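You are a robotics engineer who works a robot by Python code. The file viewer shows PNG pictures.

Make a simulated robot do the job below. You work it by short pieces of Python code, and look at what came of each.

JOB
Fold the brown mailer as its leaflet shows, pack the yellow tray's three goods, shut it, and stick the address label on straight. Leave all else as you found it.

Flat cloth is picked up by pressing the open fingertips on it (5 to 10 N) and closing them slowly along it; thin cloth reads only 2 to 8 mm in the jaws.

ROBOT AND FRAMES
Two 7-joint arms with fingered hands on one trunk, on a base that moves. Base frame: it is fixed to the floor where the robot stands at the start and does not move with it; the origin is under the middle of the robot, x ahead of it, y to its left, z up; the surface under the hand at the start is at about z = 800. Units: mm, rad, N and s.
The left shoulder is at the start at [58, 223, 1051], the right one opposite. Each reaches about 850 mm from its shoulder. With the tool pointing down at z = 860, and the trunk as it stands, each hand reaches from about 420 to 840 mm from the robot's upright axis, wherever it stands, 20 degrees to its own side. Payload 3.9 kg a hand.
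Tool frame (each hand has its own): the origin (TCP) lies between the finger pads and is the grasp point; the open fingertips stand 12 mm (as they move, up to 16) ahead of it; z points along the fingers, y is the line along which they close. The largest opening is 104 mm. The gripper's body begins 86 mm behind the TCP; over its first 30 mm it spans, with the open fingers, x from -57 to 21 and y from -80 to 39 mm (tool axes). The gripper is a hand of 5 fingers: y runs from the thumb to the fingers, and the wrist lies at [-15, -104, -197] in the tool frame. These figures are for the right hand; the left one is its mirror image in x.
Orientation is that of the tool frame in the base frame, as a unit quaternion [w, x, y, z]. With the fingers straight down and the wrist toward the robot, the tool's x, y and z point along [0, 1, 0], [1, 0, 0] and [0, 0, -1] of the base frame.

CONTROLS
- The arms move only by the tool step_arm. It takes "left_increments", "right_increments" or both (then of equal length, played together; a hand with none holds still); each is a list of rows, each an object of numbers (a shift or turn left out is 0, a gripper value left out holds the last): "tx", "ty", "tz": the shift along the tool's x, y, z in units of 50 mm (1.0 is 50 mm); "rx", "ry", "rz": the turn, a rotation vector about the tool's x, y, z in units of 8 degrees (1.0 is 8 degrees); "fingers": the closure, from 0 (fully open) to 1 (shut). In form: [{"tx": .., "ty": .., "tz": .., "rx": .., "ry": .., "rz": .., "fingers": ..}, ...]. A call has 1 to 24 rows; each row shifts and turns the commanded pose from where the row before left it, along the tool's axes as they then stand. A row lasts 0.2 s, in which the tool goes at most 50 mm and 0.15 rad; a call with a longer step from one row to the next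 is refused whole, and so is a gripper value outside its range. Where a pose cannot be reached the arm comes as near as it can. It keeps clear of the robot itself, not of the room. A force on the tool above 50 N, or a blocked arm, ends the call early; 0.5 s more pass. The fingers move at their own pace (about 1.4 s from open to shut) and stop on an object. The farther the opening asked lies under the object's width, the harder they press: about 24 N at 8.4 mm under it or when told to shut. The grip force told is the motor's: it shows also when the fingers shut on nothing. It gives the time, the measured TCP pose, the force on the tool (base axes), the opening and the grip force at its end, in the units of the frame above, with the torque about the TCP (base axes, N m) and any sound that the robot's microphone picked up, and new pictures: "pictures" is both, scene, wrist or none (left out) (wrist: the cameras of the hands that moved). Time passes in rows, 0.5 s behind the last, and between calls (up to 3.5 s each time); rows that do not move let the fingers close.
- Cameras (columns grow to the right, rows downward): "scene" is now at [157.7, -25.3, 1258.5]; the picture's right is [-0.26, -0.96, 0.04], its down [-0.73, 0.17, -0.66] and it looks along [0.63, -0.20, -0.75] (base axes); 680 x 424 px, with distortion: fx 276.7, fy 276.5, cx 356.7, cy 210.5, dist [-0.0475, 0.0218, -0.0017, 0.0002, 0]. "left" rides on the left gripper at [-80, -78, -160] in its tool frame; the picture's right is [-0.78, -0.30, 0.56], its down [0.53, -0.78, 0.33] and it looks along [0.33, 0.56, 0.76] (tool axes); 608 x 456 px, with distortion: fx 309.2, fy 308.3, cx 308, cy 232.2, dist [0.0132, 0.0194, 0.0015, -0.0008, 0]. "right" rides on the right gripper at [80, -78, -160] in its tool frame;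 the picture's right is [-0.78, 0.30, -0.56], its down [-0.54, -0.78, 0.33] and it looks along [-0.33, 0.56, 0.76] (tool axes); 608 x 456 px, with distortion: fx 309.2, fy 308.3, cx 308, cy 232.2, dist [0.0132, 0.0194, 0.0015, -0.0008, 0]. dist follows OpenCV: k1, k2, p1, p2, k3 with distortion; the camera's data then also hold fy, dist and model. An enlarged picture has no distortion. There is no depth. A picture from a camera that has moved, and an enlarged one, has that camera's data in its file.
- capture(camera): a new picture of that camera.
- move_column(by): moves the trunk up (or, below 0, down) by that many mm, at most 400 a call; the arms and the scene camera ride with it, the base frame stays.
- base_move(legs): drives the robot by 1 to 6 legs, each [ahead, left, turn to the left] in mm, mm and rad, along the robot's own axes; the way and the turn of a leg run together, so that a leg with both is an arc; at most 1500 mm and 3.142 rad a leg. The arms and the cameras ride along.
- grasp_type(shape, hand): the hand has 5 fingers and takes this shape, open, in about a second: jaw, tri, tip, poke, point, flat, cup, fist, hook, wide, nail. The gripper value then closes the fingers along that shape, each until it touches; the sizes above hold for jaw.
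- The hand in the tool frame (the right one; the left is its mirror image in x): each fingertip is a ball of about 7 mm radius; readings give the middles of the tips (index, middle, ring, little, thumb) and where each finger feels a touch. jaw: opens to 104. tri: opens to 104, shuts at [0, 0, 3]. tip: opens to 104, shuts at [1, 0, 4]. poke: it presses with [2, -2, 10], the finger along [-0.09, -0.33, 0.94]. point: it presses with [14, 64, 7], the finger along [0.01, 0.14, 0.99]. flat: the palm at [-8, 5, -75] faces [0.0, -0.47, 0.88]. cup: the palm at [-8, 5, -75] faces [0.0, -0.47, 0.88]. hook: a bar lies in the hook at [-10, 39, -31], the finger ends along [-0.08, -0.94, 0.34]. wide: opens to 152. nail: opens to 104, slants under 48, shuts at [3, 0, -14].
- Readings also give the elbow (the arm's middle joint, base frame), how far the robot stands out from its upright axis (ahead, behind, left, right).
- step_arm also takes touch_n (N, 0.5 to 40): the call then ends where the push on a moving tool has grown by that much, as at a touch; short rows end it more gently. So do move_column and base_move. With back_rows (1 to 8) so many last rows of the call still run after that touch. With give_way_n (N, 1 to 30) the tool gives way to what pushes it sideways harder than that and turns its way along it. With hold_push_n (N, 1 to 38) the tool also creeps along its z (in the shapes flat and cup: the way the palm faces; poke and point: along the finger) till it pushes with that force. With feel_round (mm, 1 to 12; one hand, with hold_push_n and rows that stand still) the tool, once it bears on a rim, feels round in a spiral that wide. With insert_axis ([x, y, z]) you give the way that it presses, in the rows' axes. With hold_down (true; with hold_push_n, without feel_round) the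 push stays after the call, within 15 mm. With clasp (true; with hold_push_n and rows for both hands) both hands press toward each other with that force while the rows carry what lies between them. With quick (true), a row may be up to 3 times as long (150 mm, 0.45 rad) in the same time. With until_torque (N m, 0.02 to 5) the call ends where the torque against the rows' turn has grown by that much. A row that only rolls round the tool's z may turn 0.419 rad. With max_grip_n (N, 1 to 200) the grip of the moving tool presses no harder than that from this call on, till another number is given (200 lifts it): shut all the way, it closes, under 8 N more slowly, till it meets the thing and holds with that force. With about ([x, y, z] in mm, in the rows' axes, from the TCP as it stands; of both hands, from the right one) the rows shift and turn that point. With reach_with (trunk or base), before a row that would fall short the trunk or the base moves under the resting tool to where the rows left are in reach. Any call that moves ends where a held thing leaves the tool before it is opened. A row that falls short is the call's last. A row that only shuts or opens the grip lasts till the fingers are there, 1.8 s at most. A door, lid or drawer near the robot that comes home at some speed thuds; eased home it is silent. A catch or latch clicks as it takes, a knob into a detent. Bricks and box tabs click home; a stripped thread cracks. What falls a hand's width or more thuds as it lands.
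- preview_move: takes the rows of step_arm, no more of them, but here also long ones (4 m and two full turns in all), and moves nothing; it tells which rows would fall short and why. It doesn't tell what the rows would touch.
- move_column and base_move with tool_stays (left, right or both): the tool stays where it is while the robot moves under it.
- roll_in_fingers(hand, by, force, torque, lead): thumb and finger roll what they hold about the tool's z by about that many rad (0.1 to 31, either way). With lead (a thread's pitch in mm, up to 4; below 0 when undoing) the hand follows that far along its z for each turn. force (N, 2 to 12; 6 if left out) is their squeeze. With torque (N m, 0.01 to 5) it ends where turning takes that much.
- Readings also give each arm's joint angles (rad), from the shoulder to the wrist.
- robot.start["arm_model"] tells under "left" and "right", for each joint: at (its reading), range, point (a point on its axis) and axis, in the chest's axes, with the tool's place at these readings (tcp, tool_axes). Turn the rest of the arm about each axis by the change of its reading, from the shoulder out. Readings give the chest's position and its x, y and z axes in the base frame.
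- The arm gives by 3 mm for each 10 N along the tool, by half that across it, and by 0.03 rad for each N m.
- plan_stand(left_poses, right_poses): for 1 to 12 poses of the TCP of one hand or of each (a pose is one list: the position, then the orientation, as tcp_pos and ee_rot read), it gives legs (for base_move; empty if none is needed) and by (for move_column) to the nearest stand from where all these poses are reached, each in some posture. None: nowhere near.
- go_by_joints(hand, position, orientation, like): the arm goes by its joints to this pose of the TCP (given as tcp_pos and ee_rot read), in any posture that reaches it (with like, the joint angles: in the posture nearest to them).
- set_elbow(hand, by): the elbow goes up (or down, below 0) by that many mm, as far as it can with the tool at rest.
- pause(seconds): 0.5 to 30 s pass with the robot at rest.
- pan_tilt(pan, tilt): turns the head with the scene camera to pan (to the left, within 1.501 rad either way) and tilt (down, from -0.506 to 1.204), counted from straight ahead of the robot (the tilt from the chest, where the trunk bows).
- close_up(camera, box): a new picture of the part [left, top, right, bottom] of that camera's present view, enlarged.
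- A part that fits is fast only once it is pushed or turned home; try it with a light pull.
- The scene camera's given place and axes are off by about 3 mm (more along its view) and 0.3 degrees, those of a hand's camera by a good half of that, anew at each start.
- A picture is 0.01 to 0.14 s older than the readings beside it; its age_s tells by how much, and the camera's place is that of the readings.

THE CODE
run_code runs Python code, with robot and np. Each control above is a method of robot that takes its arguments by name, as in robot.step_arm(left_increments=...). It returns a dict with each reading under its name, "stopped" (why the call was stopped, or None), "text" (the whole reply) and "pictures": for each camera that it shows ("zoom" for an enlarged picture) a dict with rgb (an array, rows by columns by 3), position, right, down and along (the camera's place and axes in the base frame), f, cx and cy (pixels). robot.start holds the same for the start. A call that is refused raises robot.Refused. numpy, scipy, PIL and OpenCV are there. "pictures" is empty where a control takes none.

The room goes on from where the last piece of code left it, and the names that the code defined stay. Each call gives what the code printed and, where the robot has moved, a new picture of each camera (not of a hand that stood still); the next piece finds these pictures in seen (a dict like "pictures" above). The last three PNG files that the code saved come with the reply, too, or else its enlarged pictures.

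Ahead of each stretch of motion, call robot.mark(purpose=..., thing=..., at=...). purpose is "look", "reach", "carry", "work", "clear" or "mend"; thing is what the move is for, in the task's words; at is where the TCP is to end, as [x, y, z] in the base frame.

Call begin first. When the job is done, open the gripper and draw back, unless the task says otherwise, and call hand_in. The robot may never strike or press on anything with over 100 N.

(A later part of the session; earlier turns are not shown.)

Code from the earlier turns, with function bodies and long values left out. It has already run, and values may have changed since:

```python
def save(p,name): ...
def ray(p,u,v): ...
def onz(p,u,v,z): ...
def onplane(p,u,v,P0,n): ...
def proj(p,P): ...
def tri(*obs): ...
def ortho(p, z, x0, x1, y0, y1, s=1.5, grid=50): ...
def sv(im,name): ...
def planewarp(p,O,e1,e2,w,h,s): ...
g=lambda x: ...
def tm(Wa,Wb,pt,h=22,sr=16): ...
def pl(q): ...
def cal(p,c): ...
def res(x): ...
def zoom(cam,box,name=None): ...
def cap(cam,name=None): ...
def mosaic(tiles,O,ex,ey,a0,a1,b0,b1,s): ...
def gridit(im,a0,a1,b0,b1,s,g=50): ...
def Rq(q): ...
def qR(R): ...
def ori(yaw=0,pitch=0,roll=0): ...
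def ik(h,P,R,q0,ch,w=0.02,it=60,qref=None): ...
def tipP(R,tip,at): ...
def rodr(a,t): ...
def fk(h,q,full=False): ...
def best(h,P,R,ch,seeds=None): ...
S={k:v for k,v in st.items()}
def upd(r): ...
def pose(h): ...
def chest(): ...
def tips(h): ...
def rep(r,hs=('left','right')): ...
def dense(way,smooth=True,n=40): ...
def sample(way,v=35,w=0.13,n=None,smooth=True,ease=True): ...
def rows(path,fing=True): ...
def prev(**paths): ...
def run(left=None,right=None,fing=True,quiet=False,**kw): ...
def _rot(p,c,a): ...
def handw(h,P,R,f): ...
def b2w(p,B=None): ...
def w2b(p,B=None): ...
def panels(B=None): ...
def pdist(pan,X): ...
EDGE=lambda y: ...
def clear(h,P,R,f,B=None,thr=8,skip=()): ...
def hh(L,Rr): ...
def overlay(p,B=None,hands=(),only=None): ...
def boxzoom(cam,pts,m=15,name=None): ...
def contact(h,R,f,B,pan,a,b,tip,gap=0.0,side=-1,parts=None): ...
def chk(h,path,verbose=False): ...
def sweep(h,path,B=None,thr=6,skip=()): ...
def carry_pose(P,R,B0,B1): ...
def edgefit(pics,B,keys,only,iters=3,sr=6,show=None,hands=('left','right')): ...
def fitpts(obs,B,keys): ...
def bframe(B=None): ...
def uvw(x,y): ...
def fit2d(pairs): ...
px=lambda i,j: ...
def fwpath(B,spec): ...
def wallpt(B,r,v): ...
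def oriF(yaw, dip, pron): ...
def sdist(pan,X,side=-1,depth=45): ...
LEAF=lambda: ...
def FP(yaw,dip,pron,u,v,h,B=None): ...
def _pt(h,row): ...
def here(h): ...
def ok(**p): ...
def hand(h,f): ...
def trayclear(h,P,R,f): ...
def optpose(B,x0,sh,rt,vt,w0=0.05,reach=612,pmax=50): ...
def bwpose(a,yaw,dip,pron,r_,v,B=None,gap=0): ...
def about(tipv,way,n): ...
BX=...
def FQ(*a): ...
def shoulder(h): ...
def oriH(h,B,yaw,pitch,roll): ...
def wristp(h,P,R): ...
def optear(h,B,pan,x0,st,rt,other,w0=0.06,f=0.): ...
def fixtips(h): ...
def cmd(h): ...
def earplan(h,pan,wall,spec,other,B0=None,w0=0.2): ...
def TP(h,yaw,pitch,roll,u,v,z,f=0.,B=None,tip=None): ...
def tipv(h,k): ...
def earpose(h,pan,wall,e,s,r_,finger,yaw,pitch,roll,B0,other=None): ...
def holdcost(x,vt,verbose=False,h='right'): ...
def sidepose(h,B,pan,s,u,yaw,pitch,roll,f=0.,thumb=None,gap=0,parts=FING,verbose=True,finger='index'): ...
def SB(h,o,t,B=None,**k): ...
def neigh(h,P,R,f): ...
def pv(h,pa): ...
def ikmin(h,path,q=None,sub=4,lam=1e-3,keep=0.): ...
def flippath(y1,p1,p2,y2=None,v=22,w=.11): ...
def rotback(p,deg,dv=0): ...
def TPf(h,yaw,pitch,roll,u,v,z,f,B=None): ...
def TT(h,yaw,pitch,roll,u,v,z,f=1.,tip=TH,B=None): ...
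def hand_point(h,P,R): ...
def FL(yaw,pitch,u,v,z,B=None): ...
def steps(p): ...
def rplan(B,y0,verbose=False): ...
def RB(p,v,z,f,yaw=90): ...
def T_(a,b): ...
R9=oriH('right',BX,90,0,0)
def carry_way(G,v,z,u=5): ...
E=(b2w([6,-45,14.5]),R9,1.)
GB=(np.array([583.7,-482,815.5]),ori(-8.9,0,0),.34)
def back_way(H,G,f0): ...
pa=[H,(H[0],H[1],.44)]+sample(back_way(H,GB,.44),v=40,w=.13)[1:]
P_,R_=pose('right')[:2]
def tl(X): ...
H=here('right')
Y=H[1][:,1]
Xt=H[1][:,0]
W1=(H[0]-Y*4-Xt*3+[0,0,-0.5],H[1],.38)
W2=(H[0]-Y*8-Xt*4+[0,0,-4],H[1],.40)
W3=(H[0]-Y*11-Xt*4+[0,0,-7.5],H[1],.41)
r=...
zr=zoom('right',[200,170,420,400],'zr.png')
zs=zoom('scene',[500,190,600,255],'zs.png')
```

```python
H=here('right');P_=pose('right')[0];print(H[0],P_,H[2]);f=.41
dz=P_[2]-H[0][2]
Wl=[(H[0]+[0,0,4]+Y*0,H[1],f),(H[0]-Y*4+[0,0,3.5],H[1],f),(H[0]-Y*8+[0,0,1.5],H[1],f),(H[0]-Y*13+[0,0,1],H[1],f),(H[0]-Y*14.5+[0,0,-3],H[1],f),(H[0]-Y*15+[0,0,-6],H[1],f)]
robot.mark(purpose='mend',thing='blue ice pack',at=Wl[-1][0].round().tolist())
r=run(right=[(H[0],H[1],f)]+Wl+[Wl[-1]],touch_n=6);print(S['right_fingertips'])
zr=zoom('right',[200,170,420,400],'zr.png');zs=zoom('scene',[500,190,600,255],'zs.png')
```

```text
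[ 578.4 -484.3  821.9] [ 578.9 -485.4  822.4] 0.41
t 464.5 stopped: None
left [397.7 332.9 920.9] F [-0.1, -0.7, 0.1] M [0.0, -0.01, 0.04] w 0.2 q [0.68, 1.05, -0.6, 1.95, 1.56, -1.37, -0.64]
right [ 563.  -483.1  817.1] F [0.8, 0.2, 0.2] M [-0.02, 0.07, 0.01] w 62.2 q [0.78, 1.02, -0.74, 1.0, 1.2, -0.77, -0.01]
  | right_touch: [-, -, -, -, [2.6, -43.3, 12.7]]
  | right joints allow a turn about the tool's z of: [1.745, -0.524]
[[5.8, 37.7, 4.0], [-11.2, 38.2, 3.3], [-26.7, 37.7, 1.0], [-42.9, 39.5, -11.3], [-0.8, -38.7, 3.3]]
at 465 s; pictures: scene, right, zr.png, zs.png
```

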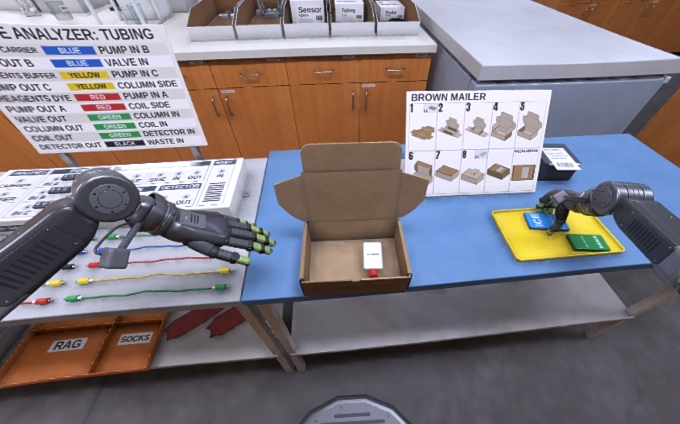

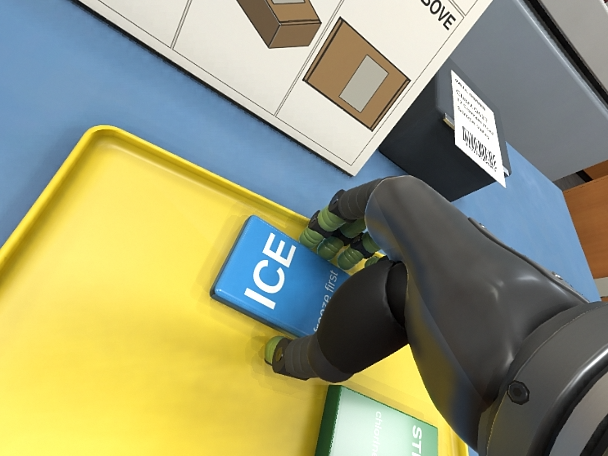

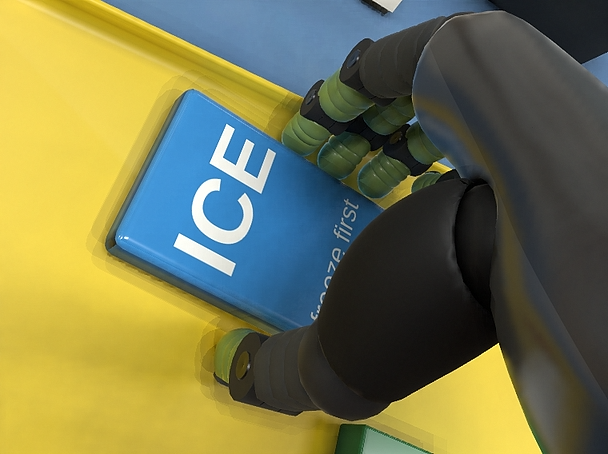

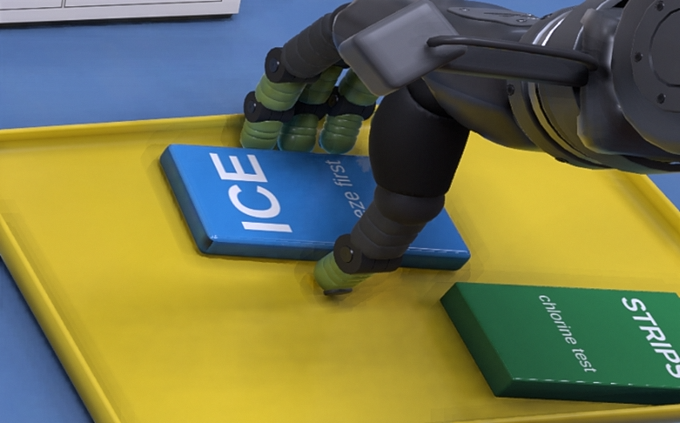

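```python
H=here('right');Gc=(H[0]+Y*2.5+[0,0,0.3],H[1],1.)
robot.mark(purpose='carry',thing='blue ice pack',at=b2w([5,36,17]).round().tolist())
r=run(right=[H,Gc,Gc]);print(S['right_finger_force'],S['right_fingertips'])
def carry_way(G,v,z,u=5):
    return [G,(G[0]+[-6,6,50],G[1],1.),(np.array([480,-335,915.]),ori(20,0,0),1.),(np.array([440,-150,925.]),ori(65,0,0),1.),(b2w([u-10,v-25,118]),R9,1.),(b2w([u,v,80]),R9,1.),(b2w([u,v,z]),R9,1.)]
pa=sample(carry_way(Gc,36,24,u=6),v=36,w=.125);print(len(pa),steps(pa));sweep('right',[(p[0],p[1],.45) for p in pa[2:]],BX,thr=15)
if 45<S['right_grip_width']<60 and ok(right=pa):
    r=run(right=pa)
    zs=zoom('scene',[290,200,430,305],'zs.png')
```

```text
t 465.4 stopped: None
left [397.6 333.  920.9] F [1.2, -0.1, 0.1] M [0.01, 0.02, 0.01] w 0.2 q [0.68, 1.05, -0.6, 1.95, 1.56, -1.37, -0.64]
right [ 566.3 -482.8  815.5] F [0.0, 0.6, 0.3] M [0.01, 0.03, -0.01] w 53.6 q [0.79, 1.01, -0.74, 0.98, 1.2, -0.78, -0.02]
  | right_touch: [[6.5, 27.3, 4.4], [-11.0, 27.0, 3.4], [-26.6, 26.1, 0.4], -, [0.0, -32.3, 3.9]]
  | right joints allow a turn about the tool's z of: [1.745, -0.524]
12.4 [[6.1, 32.7, 3.7], [-10.9, 32.7, 3.0], [-26.6, 31.4, 0.6], [-42.0, 32.4, -11.2], [-0.4, -36.1, 3.2]]
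24 (36, 0.124)
right near {'sl': (12.7, 'middle', 20), 'il': (12.7, 'middle', 20), 'floor': (10.5, 'middle', 21), 'table': (13.0, 'middle', 21)}
t 471.3 stopped: None
left [399.5 334.3 919.6] F [0.7, -0.4, 0.3] M [0.01, 0.01, 0.0] w 0.2 q [0.68, 1.05, -0.6, 1.95, 1.56, -1.37, -0.64]
right [467.4  96.  822. ] F [-0.6, -0.6, -0.4] M [0.0, 0.0, 0.02] w 50.8 q [0.94, 0.34, -1.07, 1.42, 1.34, -1.19, -0.75]
  | right_touch: [[5.9, 26.7, 3.9], [-11.6, 27.4, 3.2], [-26.9, 27.5, -0.7], -, [-0.6, -31.6, 2.9]]
  | right joints allow a turn about the tool's z of: [2.269, -2.094]
at 471 s; pictures: scene, right, zs.png
```

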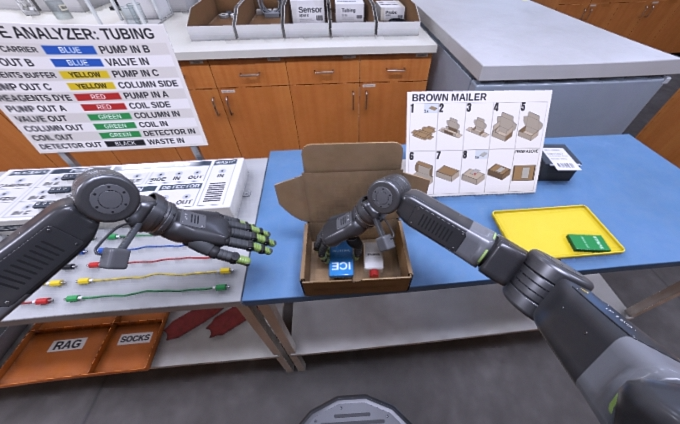

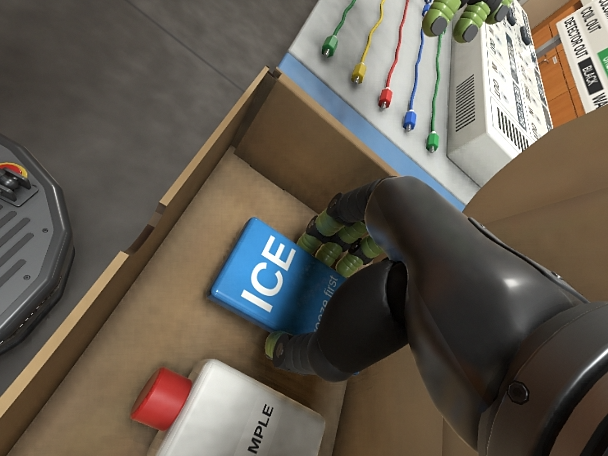

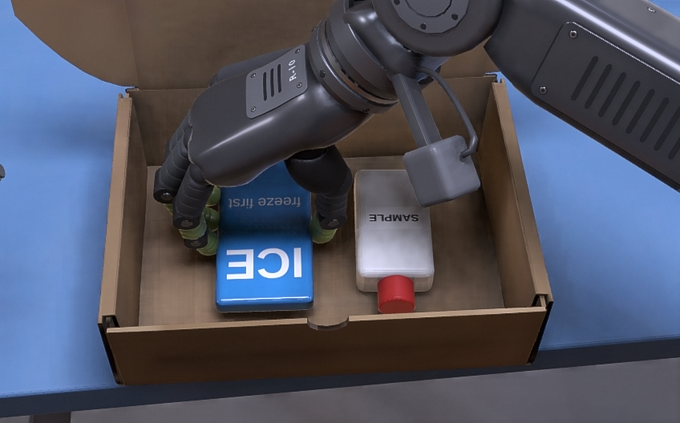

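```python
H=here('right');E=(b2w([8,36,13]),R9,1.)
r=run(right=sample([H,E],n=3,ease=False),touch_n=3)
zg=zoom('scene',[555,222,632,262],'zg.png')
```

```text
t 472.7 stopped: stopped in row 3 (right hand): the force on the tool changed by as much as was asked; the commanded pose now lies on the row's line, as far along as the tool got
left [399.5 334.5 919.5] F [-0.7, 0.9, 0.5] M [-0.01, 0.03, 0.0] w 0.2 q [0.68, 1.05, -0.6, 1.95, 1.56, -1.37, -0.64]
right [468.6  96.  814. ] F [-0.9, 0.8, 1.5] M [0.02, 0.02, 0.01] w 50.8 q [0.92, 0.33, -1.07, 1.4, 1.34, -1.18, -0.77]
  | right_touch: [[5.2, 27.1, 3.3], [-11.1, 26.8, 4.3], [-28.8, 27.3, -0.6], -, [0.1, -31.3, 3.2]]
  | right joints allow a turn about the tool's z of: [2.443, -1.745]
  | stopped in row 3 (right hand): the force on the tool changed by as much as was asked; the commanded pose now lies on the row's line, as far along as the tool got
at 473 s; pictures: scene, right, zg.png
```

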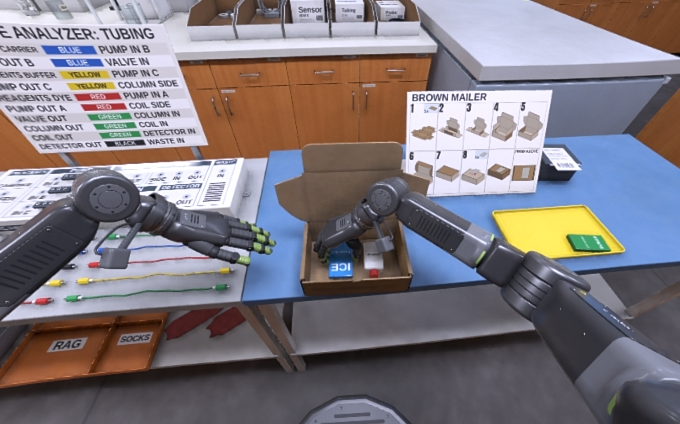

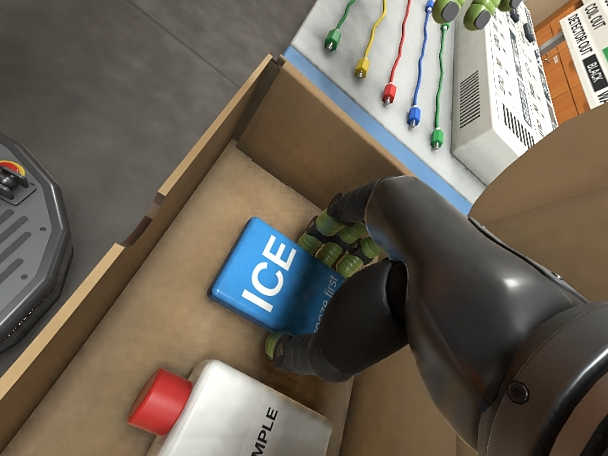

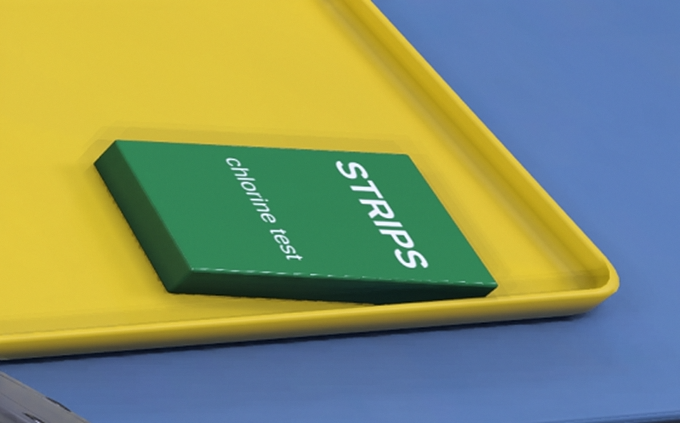

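```python
gc=[onz(zg,*uv,815) for uv in[(117,140),(191,269),(498,285),(411,154)]];print(np.round(gc,1),[onz(zg,*uv,812).round(1) for uv in[(0,336),(300,310),(580,291)]])
ax=((gc[2]-gc[1])+(gc[3]-gc[0]));ax/=np.linalg.norm(ax);gy=np.degrees(np.arctan2(ax[0],-ax[1]));print(gy)
RG=ori(gy,0,0);Yg=RG[:,1];e=gc[1]+ax*30;fG=.36
GG=(np.r_[(e+Yg*(-5+60-52*fG))[:2],826.],RG,fG);print(GG[0])
H=here('right')
pa=[H,(H[0]+[0,0,1],H[1],.37)]+sample(back_way((H[0]+[0,0,1],H[1],1),GG,.37),v=40,w=.135)[1:];print(len(pa),steps(pa));sweep('right',pa[1:],BX,thr=12)
if ok(right=pa):
    robot.mark(purpose='reach',thing='green box of strips',at=(GG[0]-[0,0,10]).round().tolist())
    r=run(right=pa)
    zr=zoom('right',[190,220,410,440],'zr.png');zs=zoom('scene',[545,205,632,265],'zs.png')
```

```text
[[ 516.5 -521.4  815. ]
 [ 467.9 -515.3  815. ]
 [ 457.9 -604.3  815. ]
 [ 506.7 -611.   815. ]] [array([ 449.4, -447.3,  812. ]), array([ 454. , -542.2,  812. ]), array([ 456.4, -631.2,  812. ])]
-6.329664041280466
[ 500.6 -549.1  826. ]
24 (40, 0.133)
right near {'floor': (3.1, 'middle', 0), 'il': (10.5, 'middle', 0), 'table': (5.6, 'middle', 0), 'sl': (11.4, 'middle', 1)}
t 478.5 stopped: None
left [397.1 332.6 920.2] F [-0.6, -0.1, -0.2] M [0.03, -0.02, -0.01] w 0.2 q [0.68, 1.05, -0.6, 1.95, 1.56, -1.37, -0.64]
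right [ 502.2 -551.4  832. ] F [0.1, -0.1, 0.3] M [0.0, 0.02, -0.03] w 66.6 q [0.66, 1.17, -0.64, 0.98, 1.46, -0.79, -0.3]
  | right joints allow a turn about the tool's z of: [1.92, -0.524]
at 479 s; pictures: scene, right, zr.png, zs.png
```

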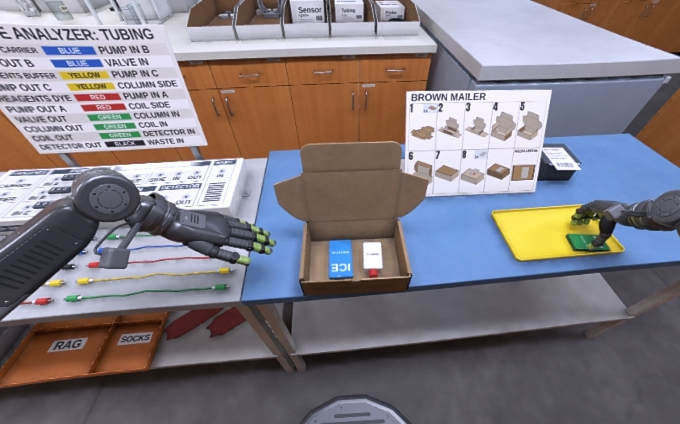

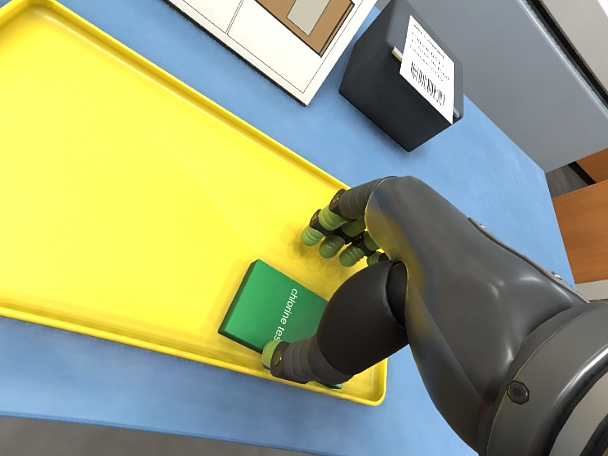

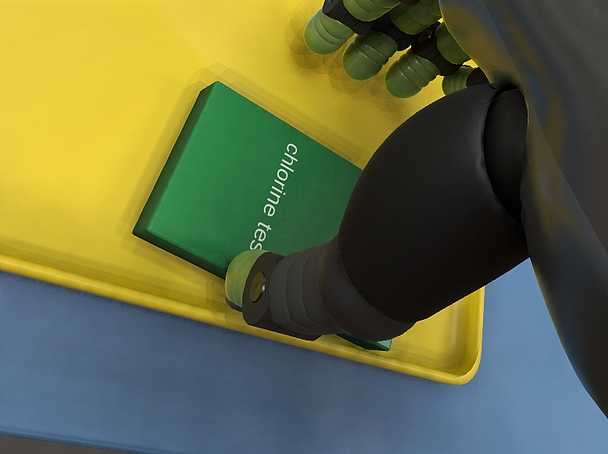

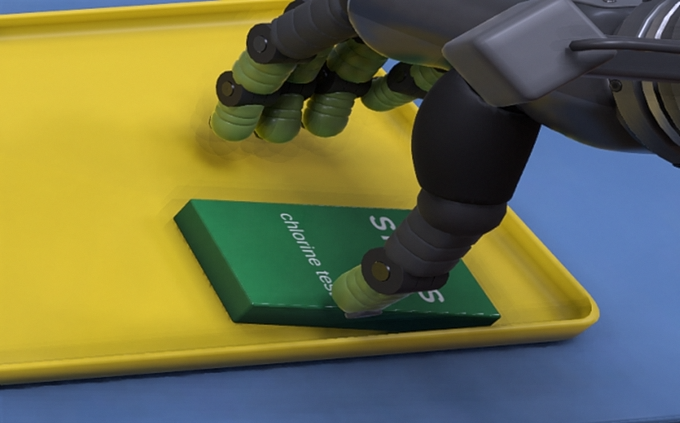

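```python
import inspect,time
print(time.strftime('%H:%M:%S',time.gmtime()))
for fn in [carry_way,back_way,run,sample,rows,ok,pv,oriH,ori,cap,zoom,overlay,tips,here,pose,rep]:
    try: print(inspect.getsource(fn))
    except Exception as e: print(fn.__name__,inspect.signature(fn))
print(BX)
print(pose('right'),here('right'))
p=cap('right','r0'); p2=cap('scene','s0')
```

```text
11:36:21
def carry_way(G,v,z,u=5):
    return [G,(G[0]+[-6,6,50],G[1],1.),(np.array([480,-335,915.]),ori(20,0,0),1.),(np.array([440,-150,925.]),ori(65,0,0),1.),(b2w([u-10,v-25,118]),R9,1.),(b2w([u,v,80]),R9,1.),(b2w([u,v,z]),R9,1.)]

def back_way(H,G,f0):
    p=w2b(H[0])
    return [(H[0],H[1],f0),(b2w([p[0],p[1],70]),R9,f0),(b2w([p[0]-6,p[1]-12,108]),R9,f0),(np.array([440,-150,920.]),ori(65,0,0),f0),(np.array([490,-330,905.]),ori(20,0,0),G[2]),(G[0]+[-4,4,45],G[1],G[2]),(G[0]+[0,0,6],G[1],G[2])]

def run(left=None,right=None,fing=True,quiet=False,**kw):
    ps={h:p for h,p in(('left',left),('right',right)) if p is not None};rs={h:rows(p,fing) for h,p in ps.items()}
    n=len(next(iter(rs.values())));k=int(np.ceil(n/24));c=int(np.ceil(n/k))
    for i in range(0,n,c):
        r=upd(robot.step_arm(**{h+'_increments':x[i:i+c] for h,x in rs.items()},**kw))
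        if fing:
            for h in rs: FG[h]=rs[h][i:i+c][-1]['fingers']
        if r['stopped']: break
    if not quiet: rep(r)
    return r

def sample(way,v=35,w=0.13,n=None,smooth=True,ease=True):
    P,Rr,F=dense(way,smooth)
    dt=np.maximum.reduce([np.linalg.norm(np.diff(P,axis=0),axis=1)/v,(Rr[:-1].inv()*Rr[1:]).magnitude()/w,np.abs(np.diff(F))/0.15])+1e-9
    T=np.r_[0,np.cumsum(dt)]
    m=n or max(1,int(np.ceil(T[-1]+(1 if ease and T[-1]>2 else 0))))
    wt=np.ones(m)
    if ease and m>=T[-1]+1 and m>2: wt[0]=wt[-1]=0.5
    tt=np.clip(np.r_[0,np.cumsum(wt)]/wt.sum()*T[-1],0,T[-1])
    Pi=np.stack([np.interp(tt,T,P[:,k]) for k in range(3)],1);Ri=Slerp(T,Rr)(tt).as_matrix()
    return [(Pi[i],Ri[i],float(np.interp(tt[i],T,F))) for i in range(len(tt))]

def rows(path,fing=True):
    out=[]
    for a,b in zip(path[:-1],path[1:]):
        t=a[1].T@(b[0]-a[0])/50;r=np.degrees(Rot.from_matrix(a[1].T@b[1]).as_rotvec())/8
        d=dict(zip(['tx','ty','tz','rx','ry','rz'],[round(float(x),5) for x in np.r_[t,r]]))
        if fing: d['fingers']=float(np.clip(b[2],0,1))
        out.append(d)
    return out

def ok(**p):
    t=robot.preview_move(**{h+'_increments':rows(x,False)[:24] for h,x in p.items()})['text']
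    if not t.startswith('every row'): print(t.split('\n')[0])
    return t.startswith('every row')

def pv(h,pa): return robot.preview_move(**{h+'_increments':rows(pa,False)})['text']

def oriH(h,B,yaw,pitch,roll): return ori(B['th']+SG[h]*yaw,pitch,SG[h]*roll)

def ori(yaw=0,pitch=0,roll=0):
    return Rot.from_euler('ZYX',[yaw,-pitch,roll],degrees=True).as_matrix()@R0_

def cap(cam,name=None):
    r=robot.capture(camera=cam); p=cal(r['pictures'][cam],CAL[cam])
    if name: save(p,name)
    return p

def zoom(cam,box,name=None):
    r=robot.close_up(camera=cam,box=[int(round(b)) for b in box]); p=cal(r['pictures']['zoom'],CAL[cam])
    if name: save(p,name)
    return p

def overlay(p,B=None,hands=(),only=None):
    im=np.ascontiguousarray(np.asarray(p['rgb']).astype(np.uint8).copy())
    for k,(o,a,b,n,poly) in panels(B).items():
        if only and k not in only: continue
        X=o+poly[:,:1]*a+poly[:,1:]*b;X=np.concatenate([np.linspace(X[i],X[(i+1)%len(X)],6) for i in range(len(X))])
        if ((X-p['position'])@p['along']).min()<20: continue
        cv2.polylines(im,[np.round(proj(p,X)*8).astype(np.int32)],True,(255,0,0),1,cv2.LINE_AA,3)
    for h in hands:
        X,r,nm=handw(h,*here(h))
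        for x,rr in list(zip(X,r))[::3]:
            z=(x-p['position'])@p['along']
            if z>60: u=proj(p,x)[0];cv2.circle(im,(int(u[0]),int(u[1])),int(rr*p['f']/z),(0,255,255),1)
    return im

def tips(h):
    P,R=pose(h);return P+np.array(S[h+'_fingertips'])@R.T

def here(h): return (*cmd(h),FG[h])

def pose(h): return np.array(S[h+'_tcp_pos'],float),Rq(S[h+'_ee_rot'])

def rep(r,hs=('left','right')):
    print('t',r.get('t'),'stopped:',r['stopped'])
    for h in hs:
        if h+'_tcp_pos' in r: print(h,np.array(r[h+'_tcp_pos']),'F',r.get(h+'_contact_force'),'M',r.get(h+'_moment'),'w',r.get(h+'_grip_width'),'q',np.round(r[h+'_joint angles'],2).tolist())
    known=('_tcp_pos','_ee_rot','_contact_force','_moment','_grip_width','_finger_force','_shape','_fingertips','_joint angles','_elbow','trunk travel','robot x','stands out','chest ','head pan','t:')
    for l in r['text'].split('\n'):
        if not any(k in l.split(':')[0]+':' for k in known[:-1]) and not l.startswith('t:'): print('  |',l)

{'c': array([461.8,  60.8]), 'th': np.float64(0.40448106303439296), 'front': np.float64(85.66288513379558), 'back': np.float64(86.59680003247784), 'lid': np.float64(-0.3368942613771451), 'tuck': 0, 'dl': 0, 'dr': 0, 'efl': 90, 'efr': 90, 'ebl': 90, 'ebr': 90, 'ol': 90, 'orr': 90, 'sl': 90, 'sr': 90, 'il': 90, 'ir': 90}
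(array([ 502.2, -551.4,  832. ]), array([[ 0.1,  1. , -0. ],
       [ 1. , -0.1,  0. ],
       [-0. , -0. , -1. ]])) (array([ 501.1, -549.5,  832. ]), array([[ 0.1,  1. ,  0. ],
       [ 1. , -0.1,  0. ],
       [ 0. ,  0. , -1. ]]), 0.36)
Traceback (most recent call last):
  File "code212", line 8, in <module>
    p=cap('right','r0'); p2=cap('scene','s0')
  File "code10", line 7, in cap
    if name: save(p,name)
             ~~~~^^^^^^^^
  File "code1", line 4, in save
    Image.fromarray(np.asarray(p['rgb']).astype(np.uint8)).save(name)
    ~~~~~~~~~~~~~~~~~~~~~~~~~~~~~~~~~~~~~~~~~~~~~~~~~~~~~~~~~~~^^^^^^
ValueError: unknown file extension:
at 479 s; pictures: scene
```

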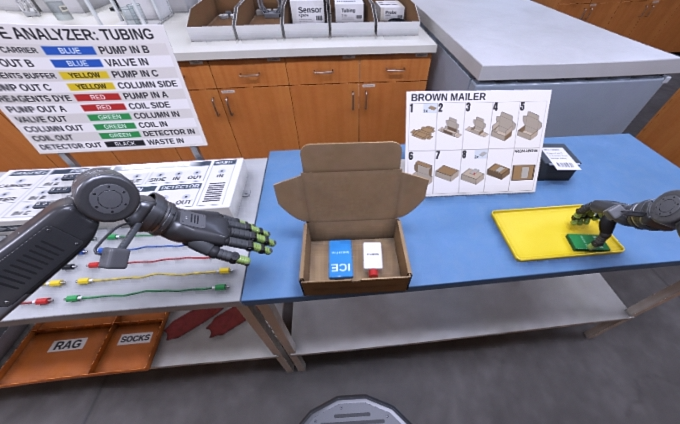

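```python
p=cap('right','r0.png')
z=zoom('scene',[540,185,660,265],'zs.png')
print(tips('right'))
```

```text
[[ 542.7 -550.5  827.7]
 [ 540.8 -565.3  827.7]
 [ 540.4 -583.4  830.9]
 [ 540.9 -597.6  845.4]
 [ 460.9 -546.6  829.5]]
at 479 s; pictures: r0.png, zs.png
```

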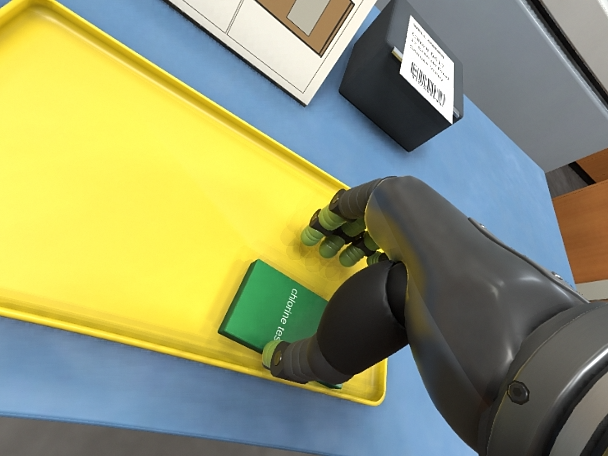

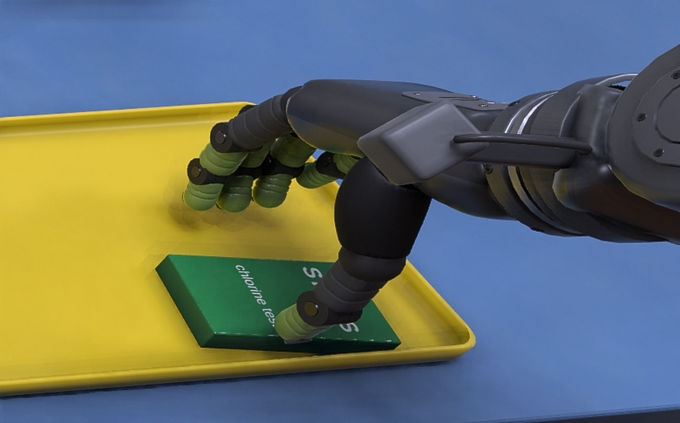

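```python
robot.mark(purpose='reach',thing='green strips box',at=[508,-552,816])
H=here('right'); P0=H[0]
def gp(a,z): return (np.array([P0[0],P0[1],0])+Yg*a+[0,0,z],RG,.36)
pa=[H,gp(-2.0,826),gp(-2.3,823),gp(-0.8,820.7),gp(1.5,818.5),gp(4,817),gp(7,816.3)]
r=run(right=pa,touch_n=4)
print(tips('right'))
c=cap('right');z=zoom('right',[200,240,360,400],'zr.png')
z=zoom('scene',[540,185,660,265],'zs.png')
```

```text
t 480.2 stopped: None
left [397.2 332.6 920.2] F [0.3, -0.3, -0.6] M [0.01, -0.03, -0.01] w 0.2 q [0.68, 1.05, -0.6, 1.95, 1.56, -1.37, -0.64]
right [ 507.5 -550.4  816.5] F [0.1, 0.0, -0.2] M [0.0, -0.01, 0.01] w 66.6 q [0.67, 1.12, -0.64, 0.92, 1.46, -0.78, -0.34]
  | right_touch: [-, [-6.5, 39.5, 11.7], -, -, -]
  | right joints allow a turn about the tool's z of: [1.92, -0.524]
[[ 548.  -549.9  812. ]
 [ 546.  -564.6  812. ]
 [ 545.4 -582.7  815.3]
 [ 545.9 -596.9  829.8]
 [ 466.2 -545.2  814.2]]
at 480 s; pictures: scene, right, zr.png, zs.png
```

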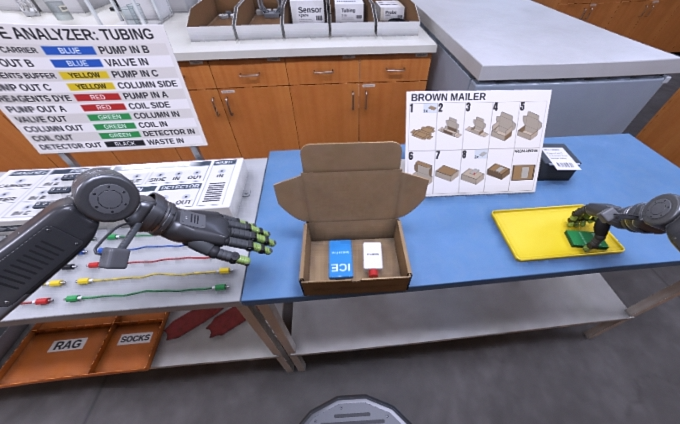

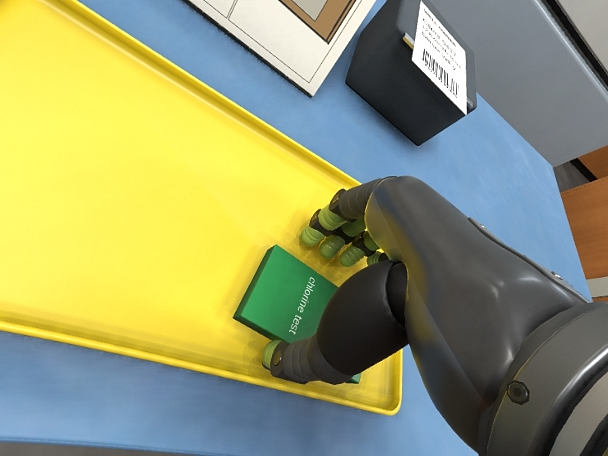

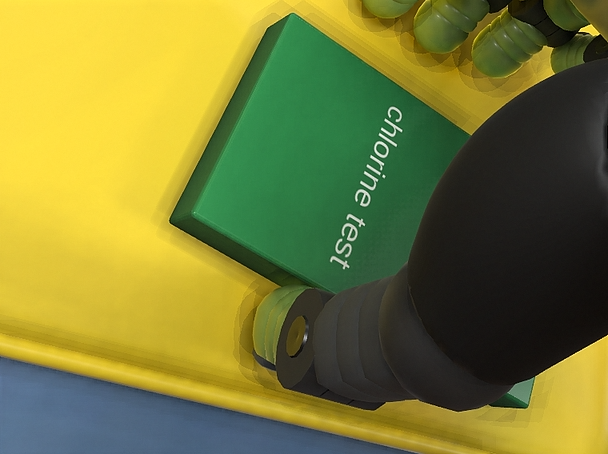

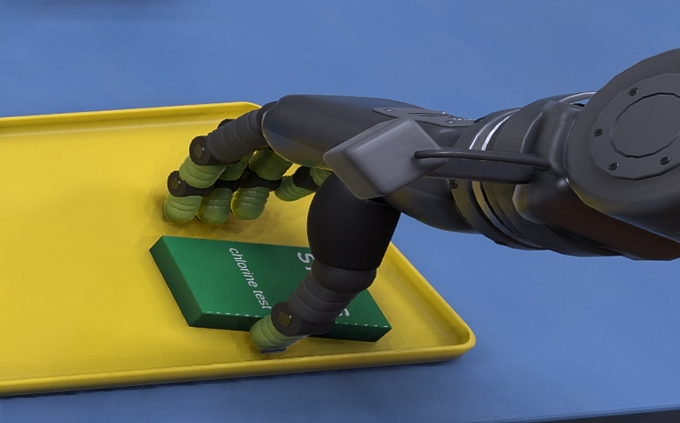

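```python
H=here('right')
pa=[H,(H[0]+[0,0,.3],H[1],.5),(H[0]+[0,0,.5],H[1],.7),(H[0]+[0,0,.5],H[1],1.),(H[0]+[0,0,.5],H[1],1.),(H[0]+[0,0,.5],H[1],1.)]
r=run(right=pa,max_grip_n=12)
print(r['right_finger_force'],tips('right'))
z=zoom('right',[200,220,380,400],'zr.png')
z2=zoom('scene',[540,185,660,265],'zs.png')
```

```text
t 482.5 stopped: None
left [397.2 332.6 920.2] F [0.8, -0.2, -0.4] M [-0.01, 0.01, 0.06] w 0.2 q [0.68, 1.05, -0.6, 1.95, 1.56, -1.37, -0.64]
right [ 507.9 -550.2  817. ] F [-0.2, -0.1, -0.7] M [-0.02, -0.03, -0.03] w 43.8 q [0.67, 1.12, -0.64, 0.92, 1.45, -0.78, -0.34]
  | left_mean force: [-0.14, -0.25, -0.2]
  | right_mean force: [-0.28, 0.03, 0.07]
  | right_touch: [[5.6, 25.4, 4.2], [-9.8, 23.4, 3.8], [-27.0, 22.2, 0.0], -, [-0.1, -24.8, 3.1]]
  | right joints allow a turn about the tool's z of: [1.92, -0.524]
12.0 [[ 538.1 -547.2  812.3]
 [ 535.7 -564.2  812.8]
 [ 531.3 -579.8  817.2]
 [ 527.2 -594.6  829.4]
 [ 477.3 -545.4  814.5]]
at 483 s; pictures: scene, right, zr.png, zs.png
```

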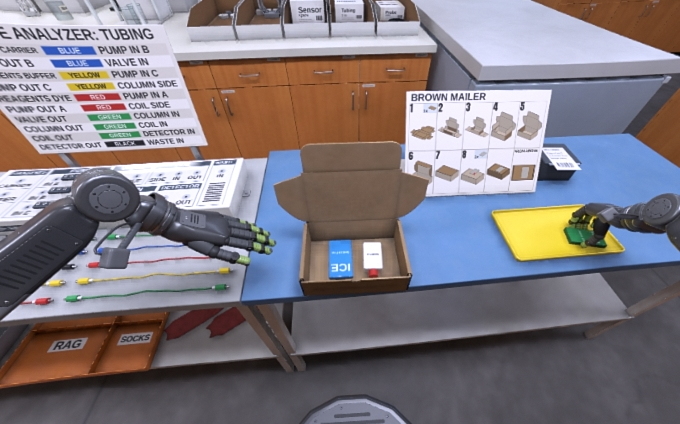

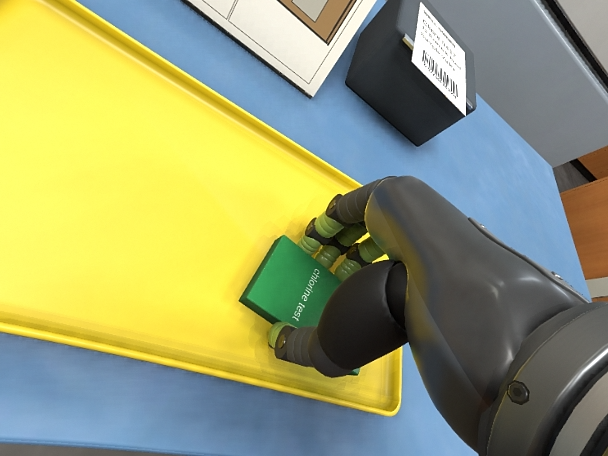

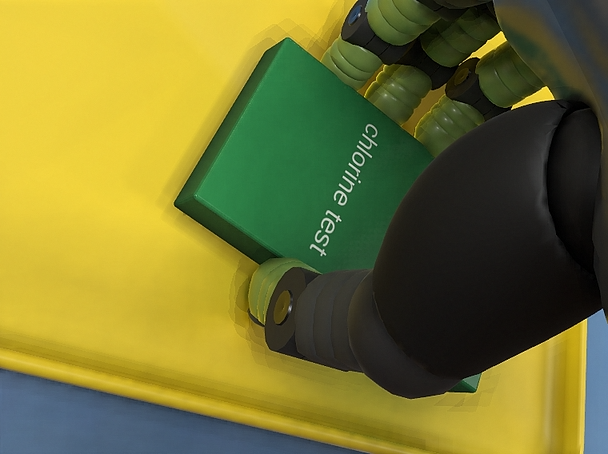

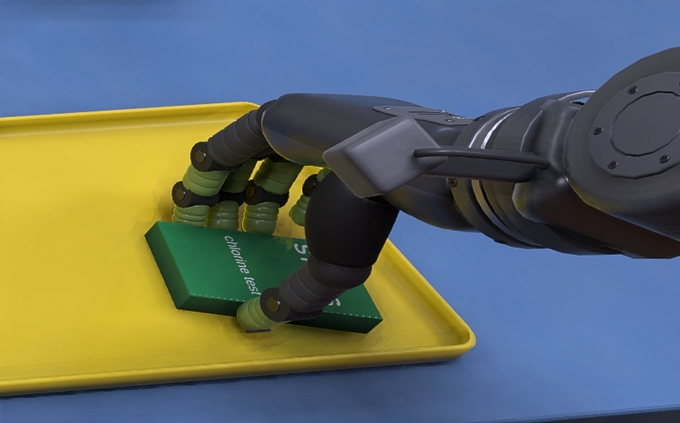

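```python
P,R=pose('right')
cs=[onz(z,u,v,815.5) for u,v in[(288,38),(192,197),(478,390)]]
cs=np.array([np.ravel(c) for c in cs]);print(cs,(cs-P)@R)
Gc=here('right')
way=carry_way(Gc,36,60,-7)
pa=sample(way,v=38,w=0.13)
print(len(pa),ok(right=pa));sweep('right',[(p[0],p[1],.53) for p in pa],BX,8)
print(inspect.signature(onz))
```

```text
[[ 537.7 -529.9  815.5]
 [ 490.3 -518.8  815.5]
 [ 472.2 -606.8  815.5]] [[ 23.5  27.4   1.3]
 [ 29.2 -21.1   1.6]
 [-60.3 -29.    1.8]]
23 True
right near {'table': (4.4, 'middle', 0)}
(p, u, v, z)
at 483 s; pictures: scene
```

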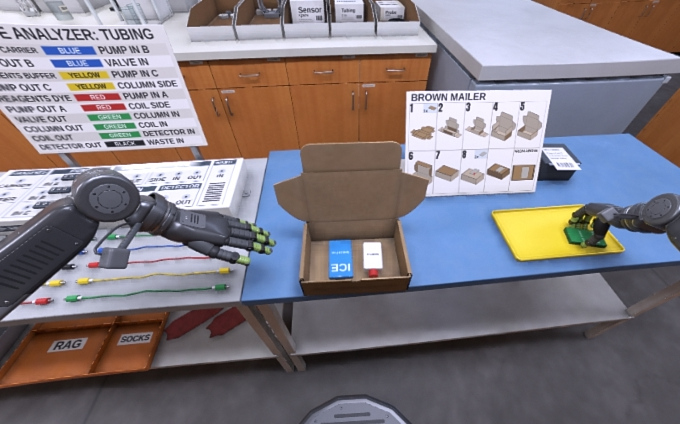

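```python
R9o=R9.copy(); R9=oriH('right',BX,95,0,0)
way=carry_way(Gc,36,40,-11)
pa=sample(way,v=38,w=0.13)
print(len(pa));sweep('right',[(p[0],p[1],.53) for p in pa],BX,8)
if ok(right=pa[:25]):
    robot.mark(purpose='carry',thing='green strips box',at=b2w([-11,36,26]).round().tolist())
    r=run(right=pa)
    z=zoom('right',[170,180,400,400],'zr.png')
    z2=zoom('scene',[280,200,430,310],'zs.png')
    print(w2b(pose('right')[0]))
```

```text
24
right near {'table': (4.4, 'middle', 0)}
t 488.3 stopped: None
left [398.6 333.3 918.6] F [0.3, -0.5, -0.3] M [-0.02, -0.01, -0.03] w 0.2 q [0.68, 1.05, -0.6, 1.95, 1.56, -1.37, -0.64]
right [450.2  97.9 840.9] F [-0.3, -0.2, -0.4] M [-0.04, -0.01, -0.02] w 43.8 q [0.94, 0.34, -1.04, 1.48, 1.36, -1.26, -0.78]
  | right_touch: [[6.8, 25.1, 4.8], [-10.7, 24.0, 4.1], [-27.3, 22.8, -0.1], -, [-1.9, -25.2, 3.3]]
  | right joints allow a turn about the tool's z of: [2.269, -2.269]
[-11.4  37.2  40.4]
at 488 s; pictures: scene, right, zr.png, zs.png
```

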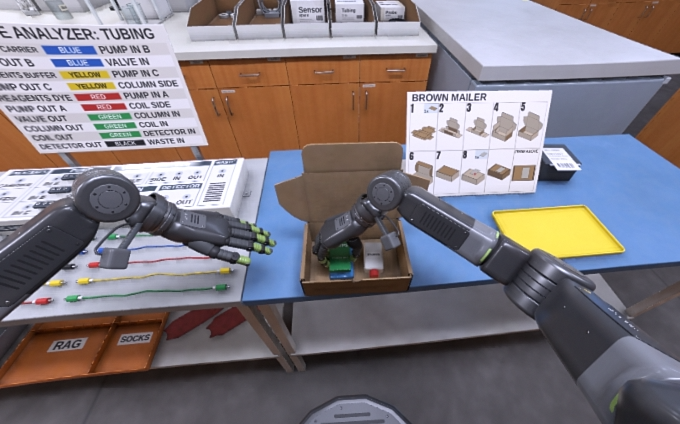

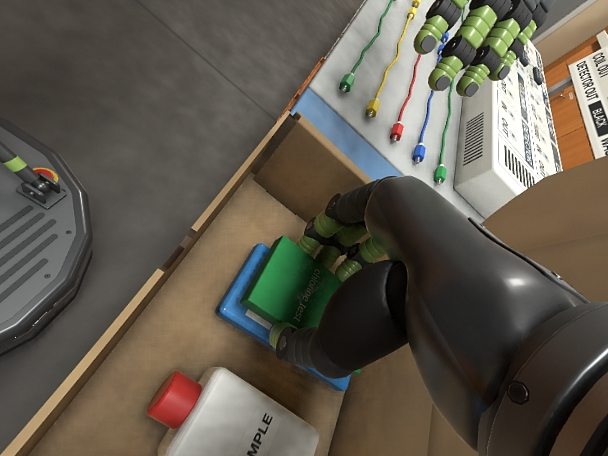

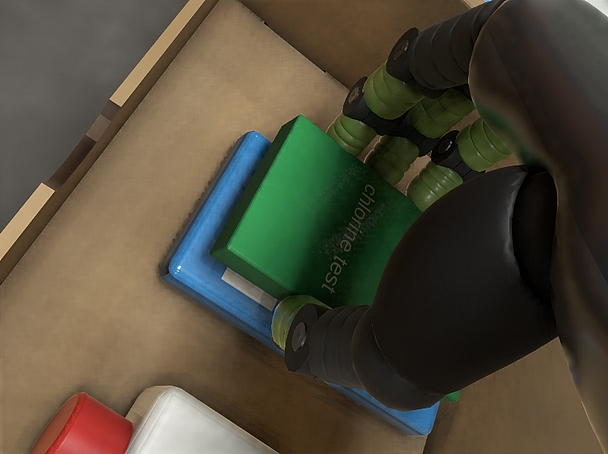

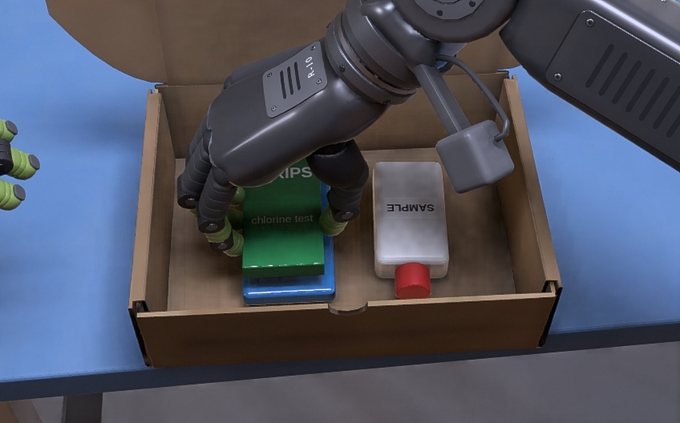

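```python
H=here('right')
pa=[H]+[(b2w([-11,34.5,zz]),R9,1.) for zz in(35,31,28.5,26.5,25)]
r=run(right=pa,touch_n=2.5)
print(w2b(pose('right')[0]))
H=here('right')
robot.mark(purpose='clear',thing='green strips box',at=b2w([-11,35,70]).round().tolist())
pa=[H]+[(H[0],H[1],.40)]*2
r=run(right=pa)
z=zoom('right',[170,180,400,400],'zr.png')
z2=zoom('scene',[280,200,430,310],'zs.png')
```

```text
t 490.1 stopped: stopped in row 5 (right hand): the force on the tool changed by as much as was asked; the commanded pose now lies on the row's line, as far along as the tool got
left [398.7 333.3 918.6] F [0.7, 0.2, 0.2] M [0.01, 0.01, -0.02] w 0.2 q [0.68, 1.05, -0.6, 1.95, 1.56, -1.37, -0.64]
right [449.9  95.4 828.9] F [-0.8, 0.6, 1.4] M [-0.03, 0.03, 0.0] w 43.8 q [0.92, 0.34, -1.05, 1.47, 1.36, -1.24, -0.8]
  | right_touch: [[6.9, 26.1, 4.2], [-9.5, 24.0, 5.1], [-27.5, 21.7, -0.2], -, [0.7, -25.1, 2.7]]
  | right joints allow a turn about the tool's z of: [2.269, -2.269]
  | stopped in row 5 (right hand): the force on the tool changed by as much as was asked; the commanded pose now lies on the row's line, as far along as the tool got
[-11.7  34.7  28.4]
t 491.6 stopped: None
left [398.7 333.4 918.6] F [-0.3, 0.1, 0.4] M [0.02, 0.04, 0.02] w 0.2 q [0.68, 1.05, -0.6, 1.95, 1.56, -1.37, -0.64]
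right [449.8  95.3 828.6] F [-0.2, 0.3, 0.1] M [-0.01, 0.03, 0.04] w 61.7 q [0.92, 0.34, -1.05, 1.47, 1.36, -1.24, -0.8]
  | left_mean force: [0.17, 0.07, 0.07]
  | right_mean force: [0.0, 0.04, 0.38]
  | right joints allow a turn about the tool's z of: [2.269, -2.269]
at 492 s; pictures: scene, right, zr.png, zs.png
```

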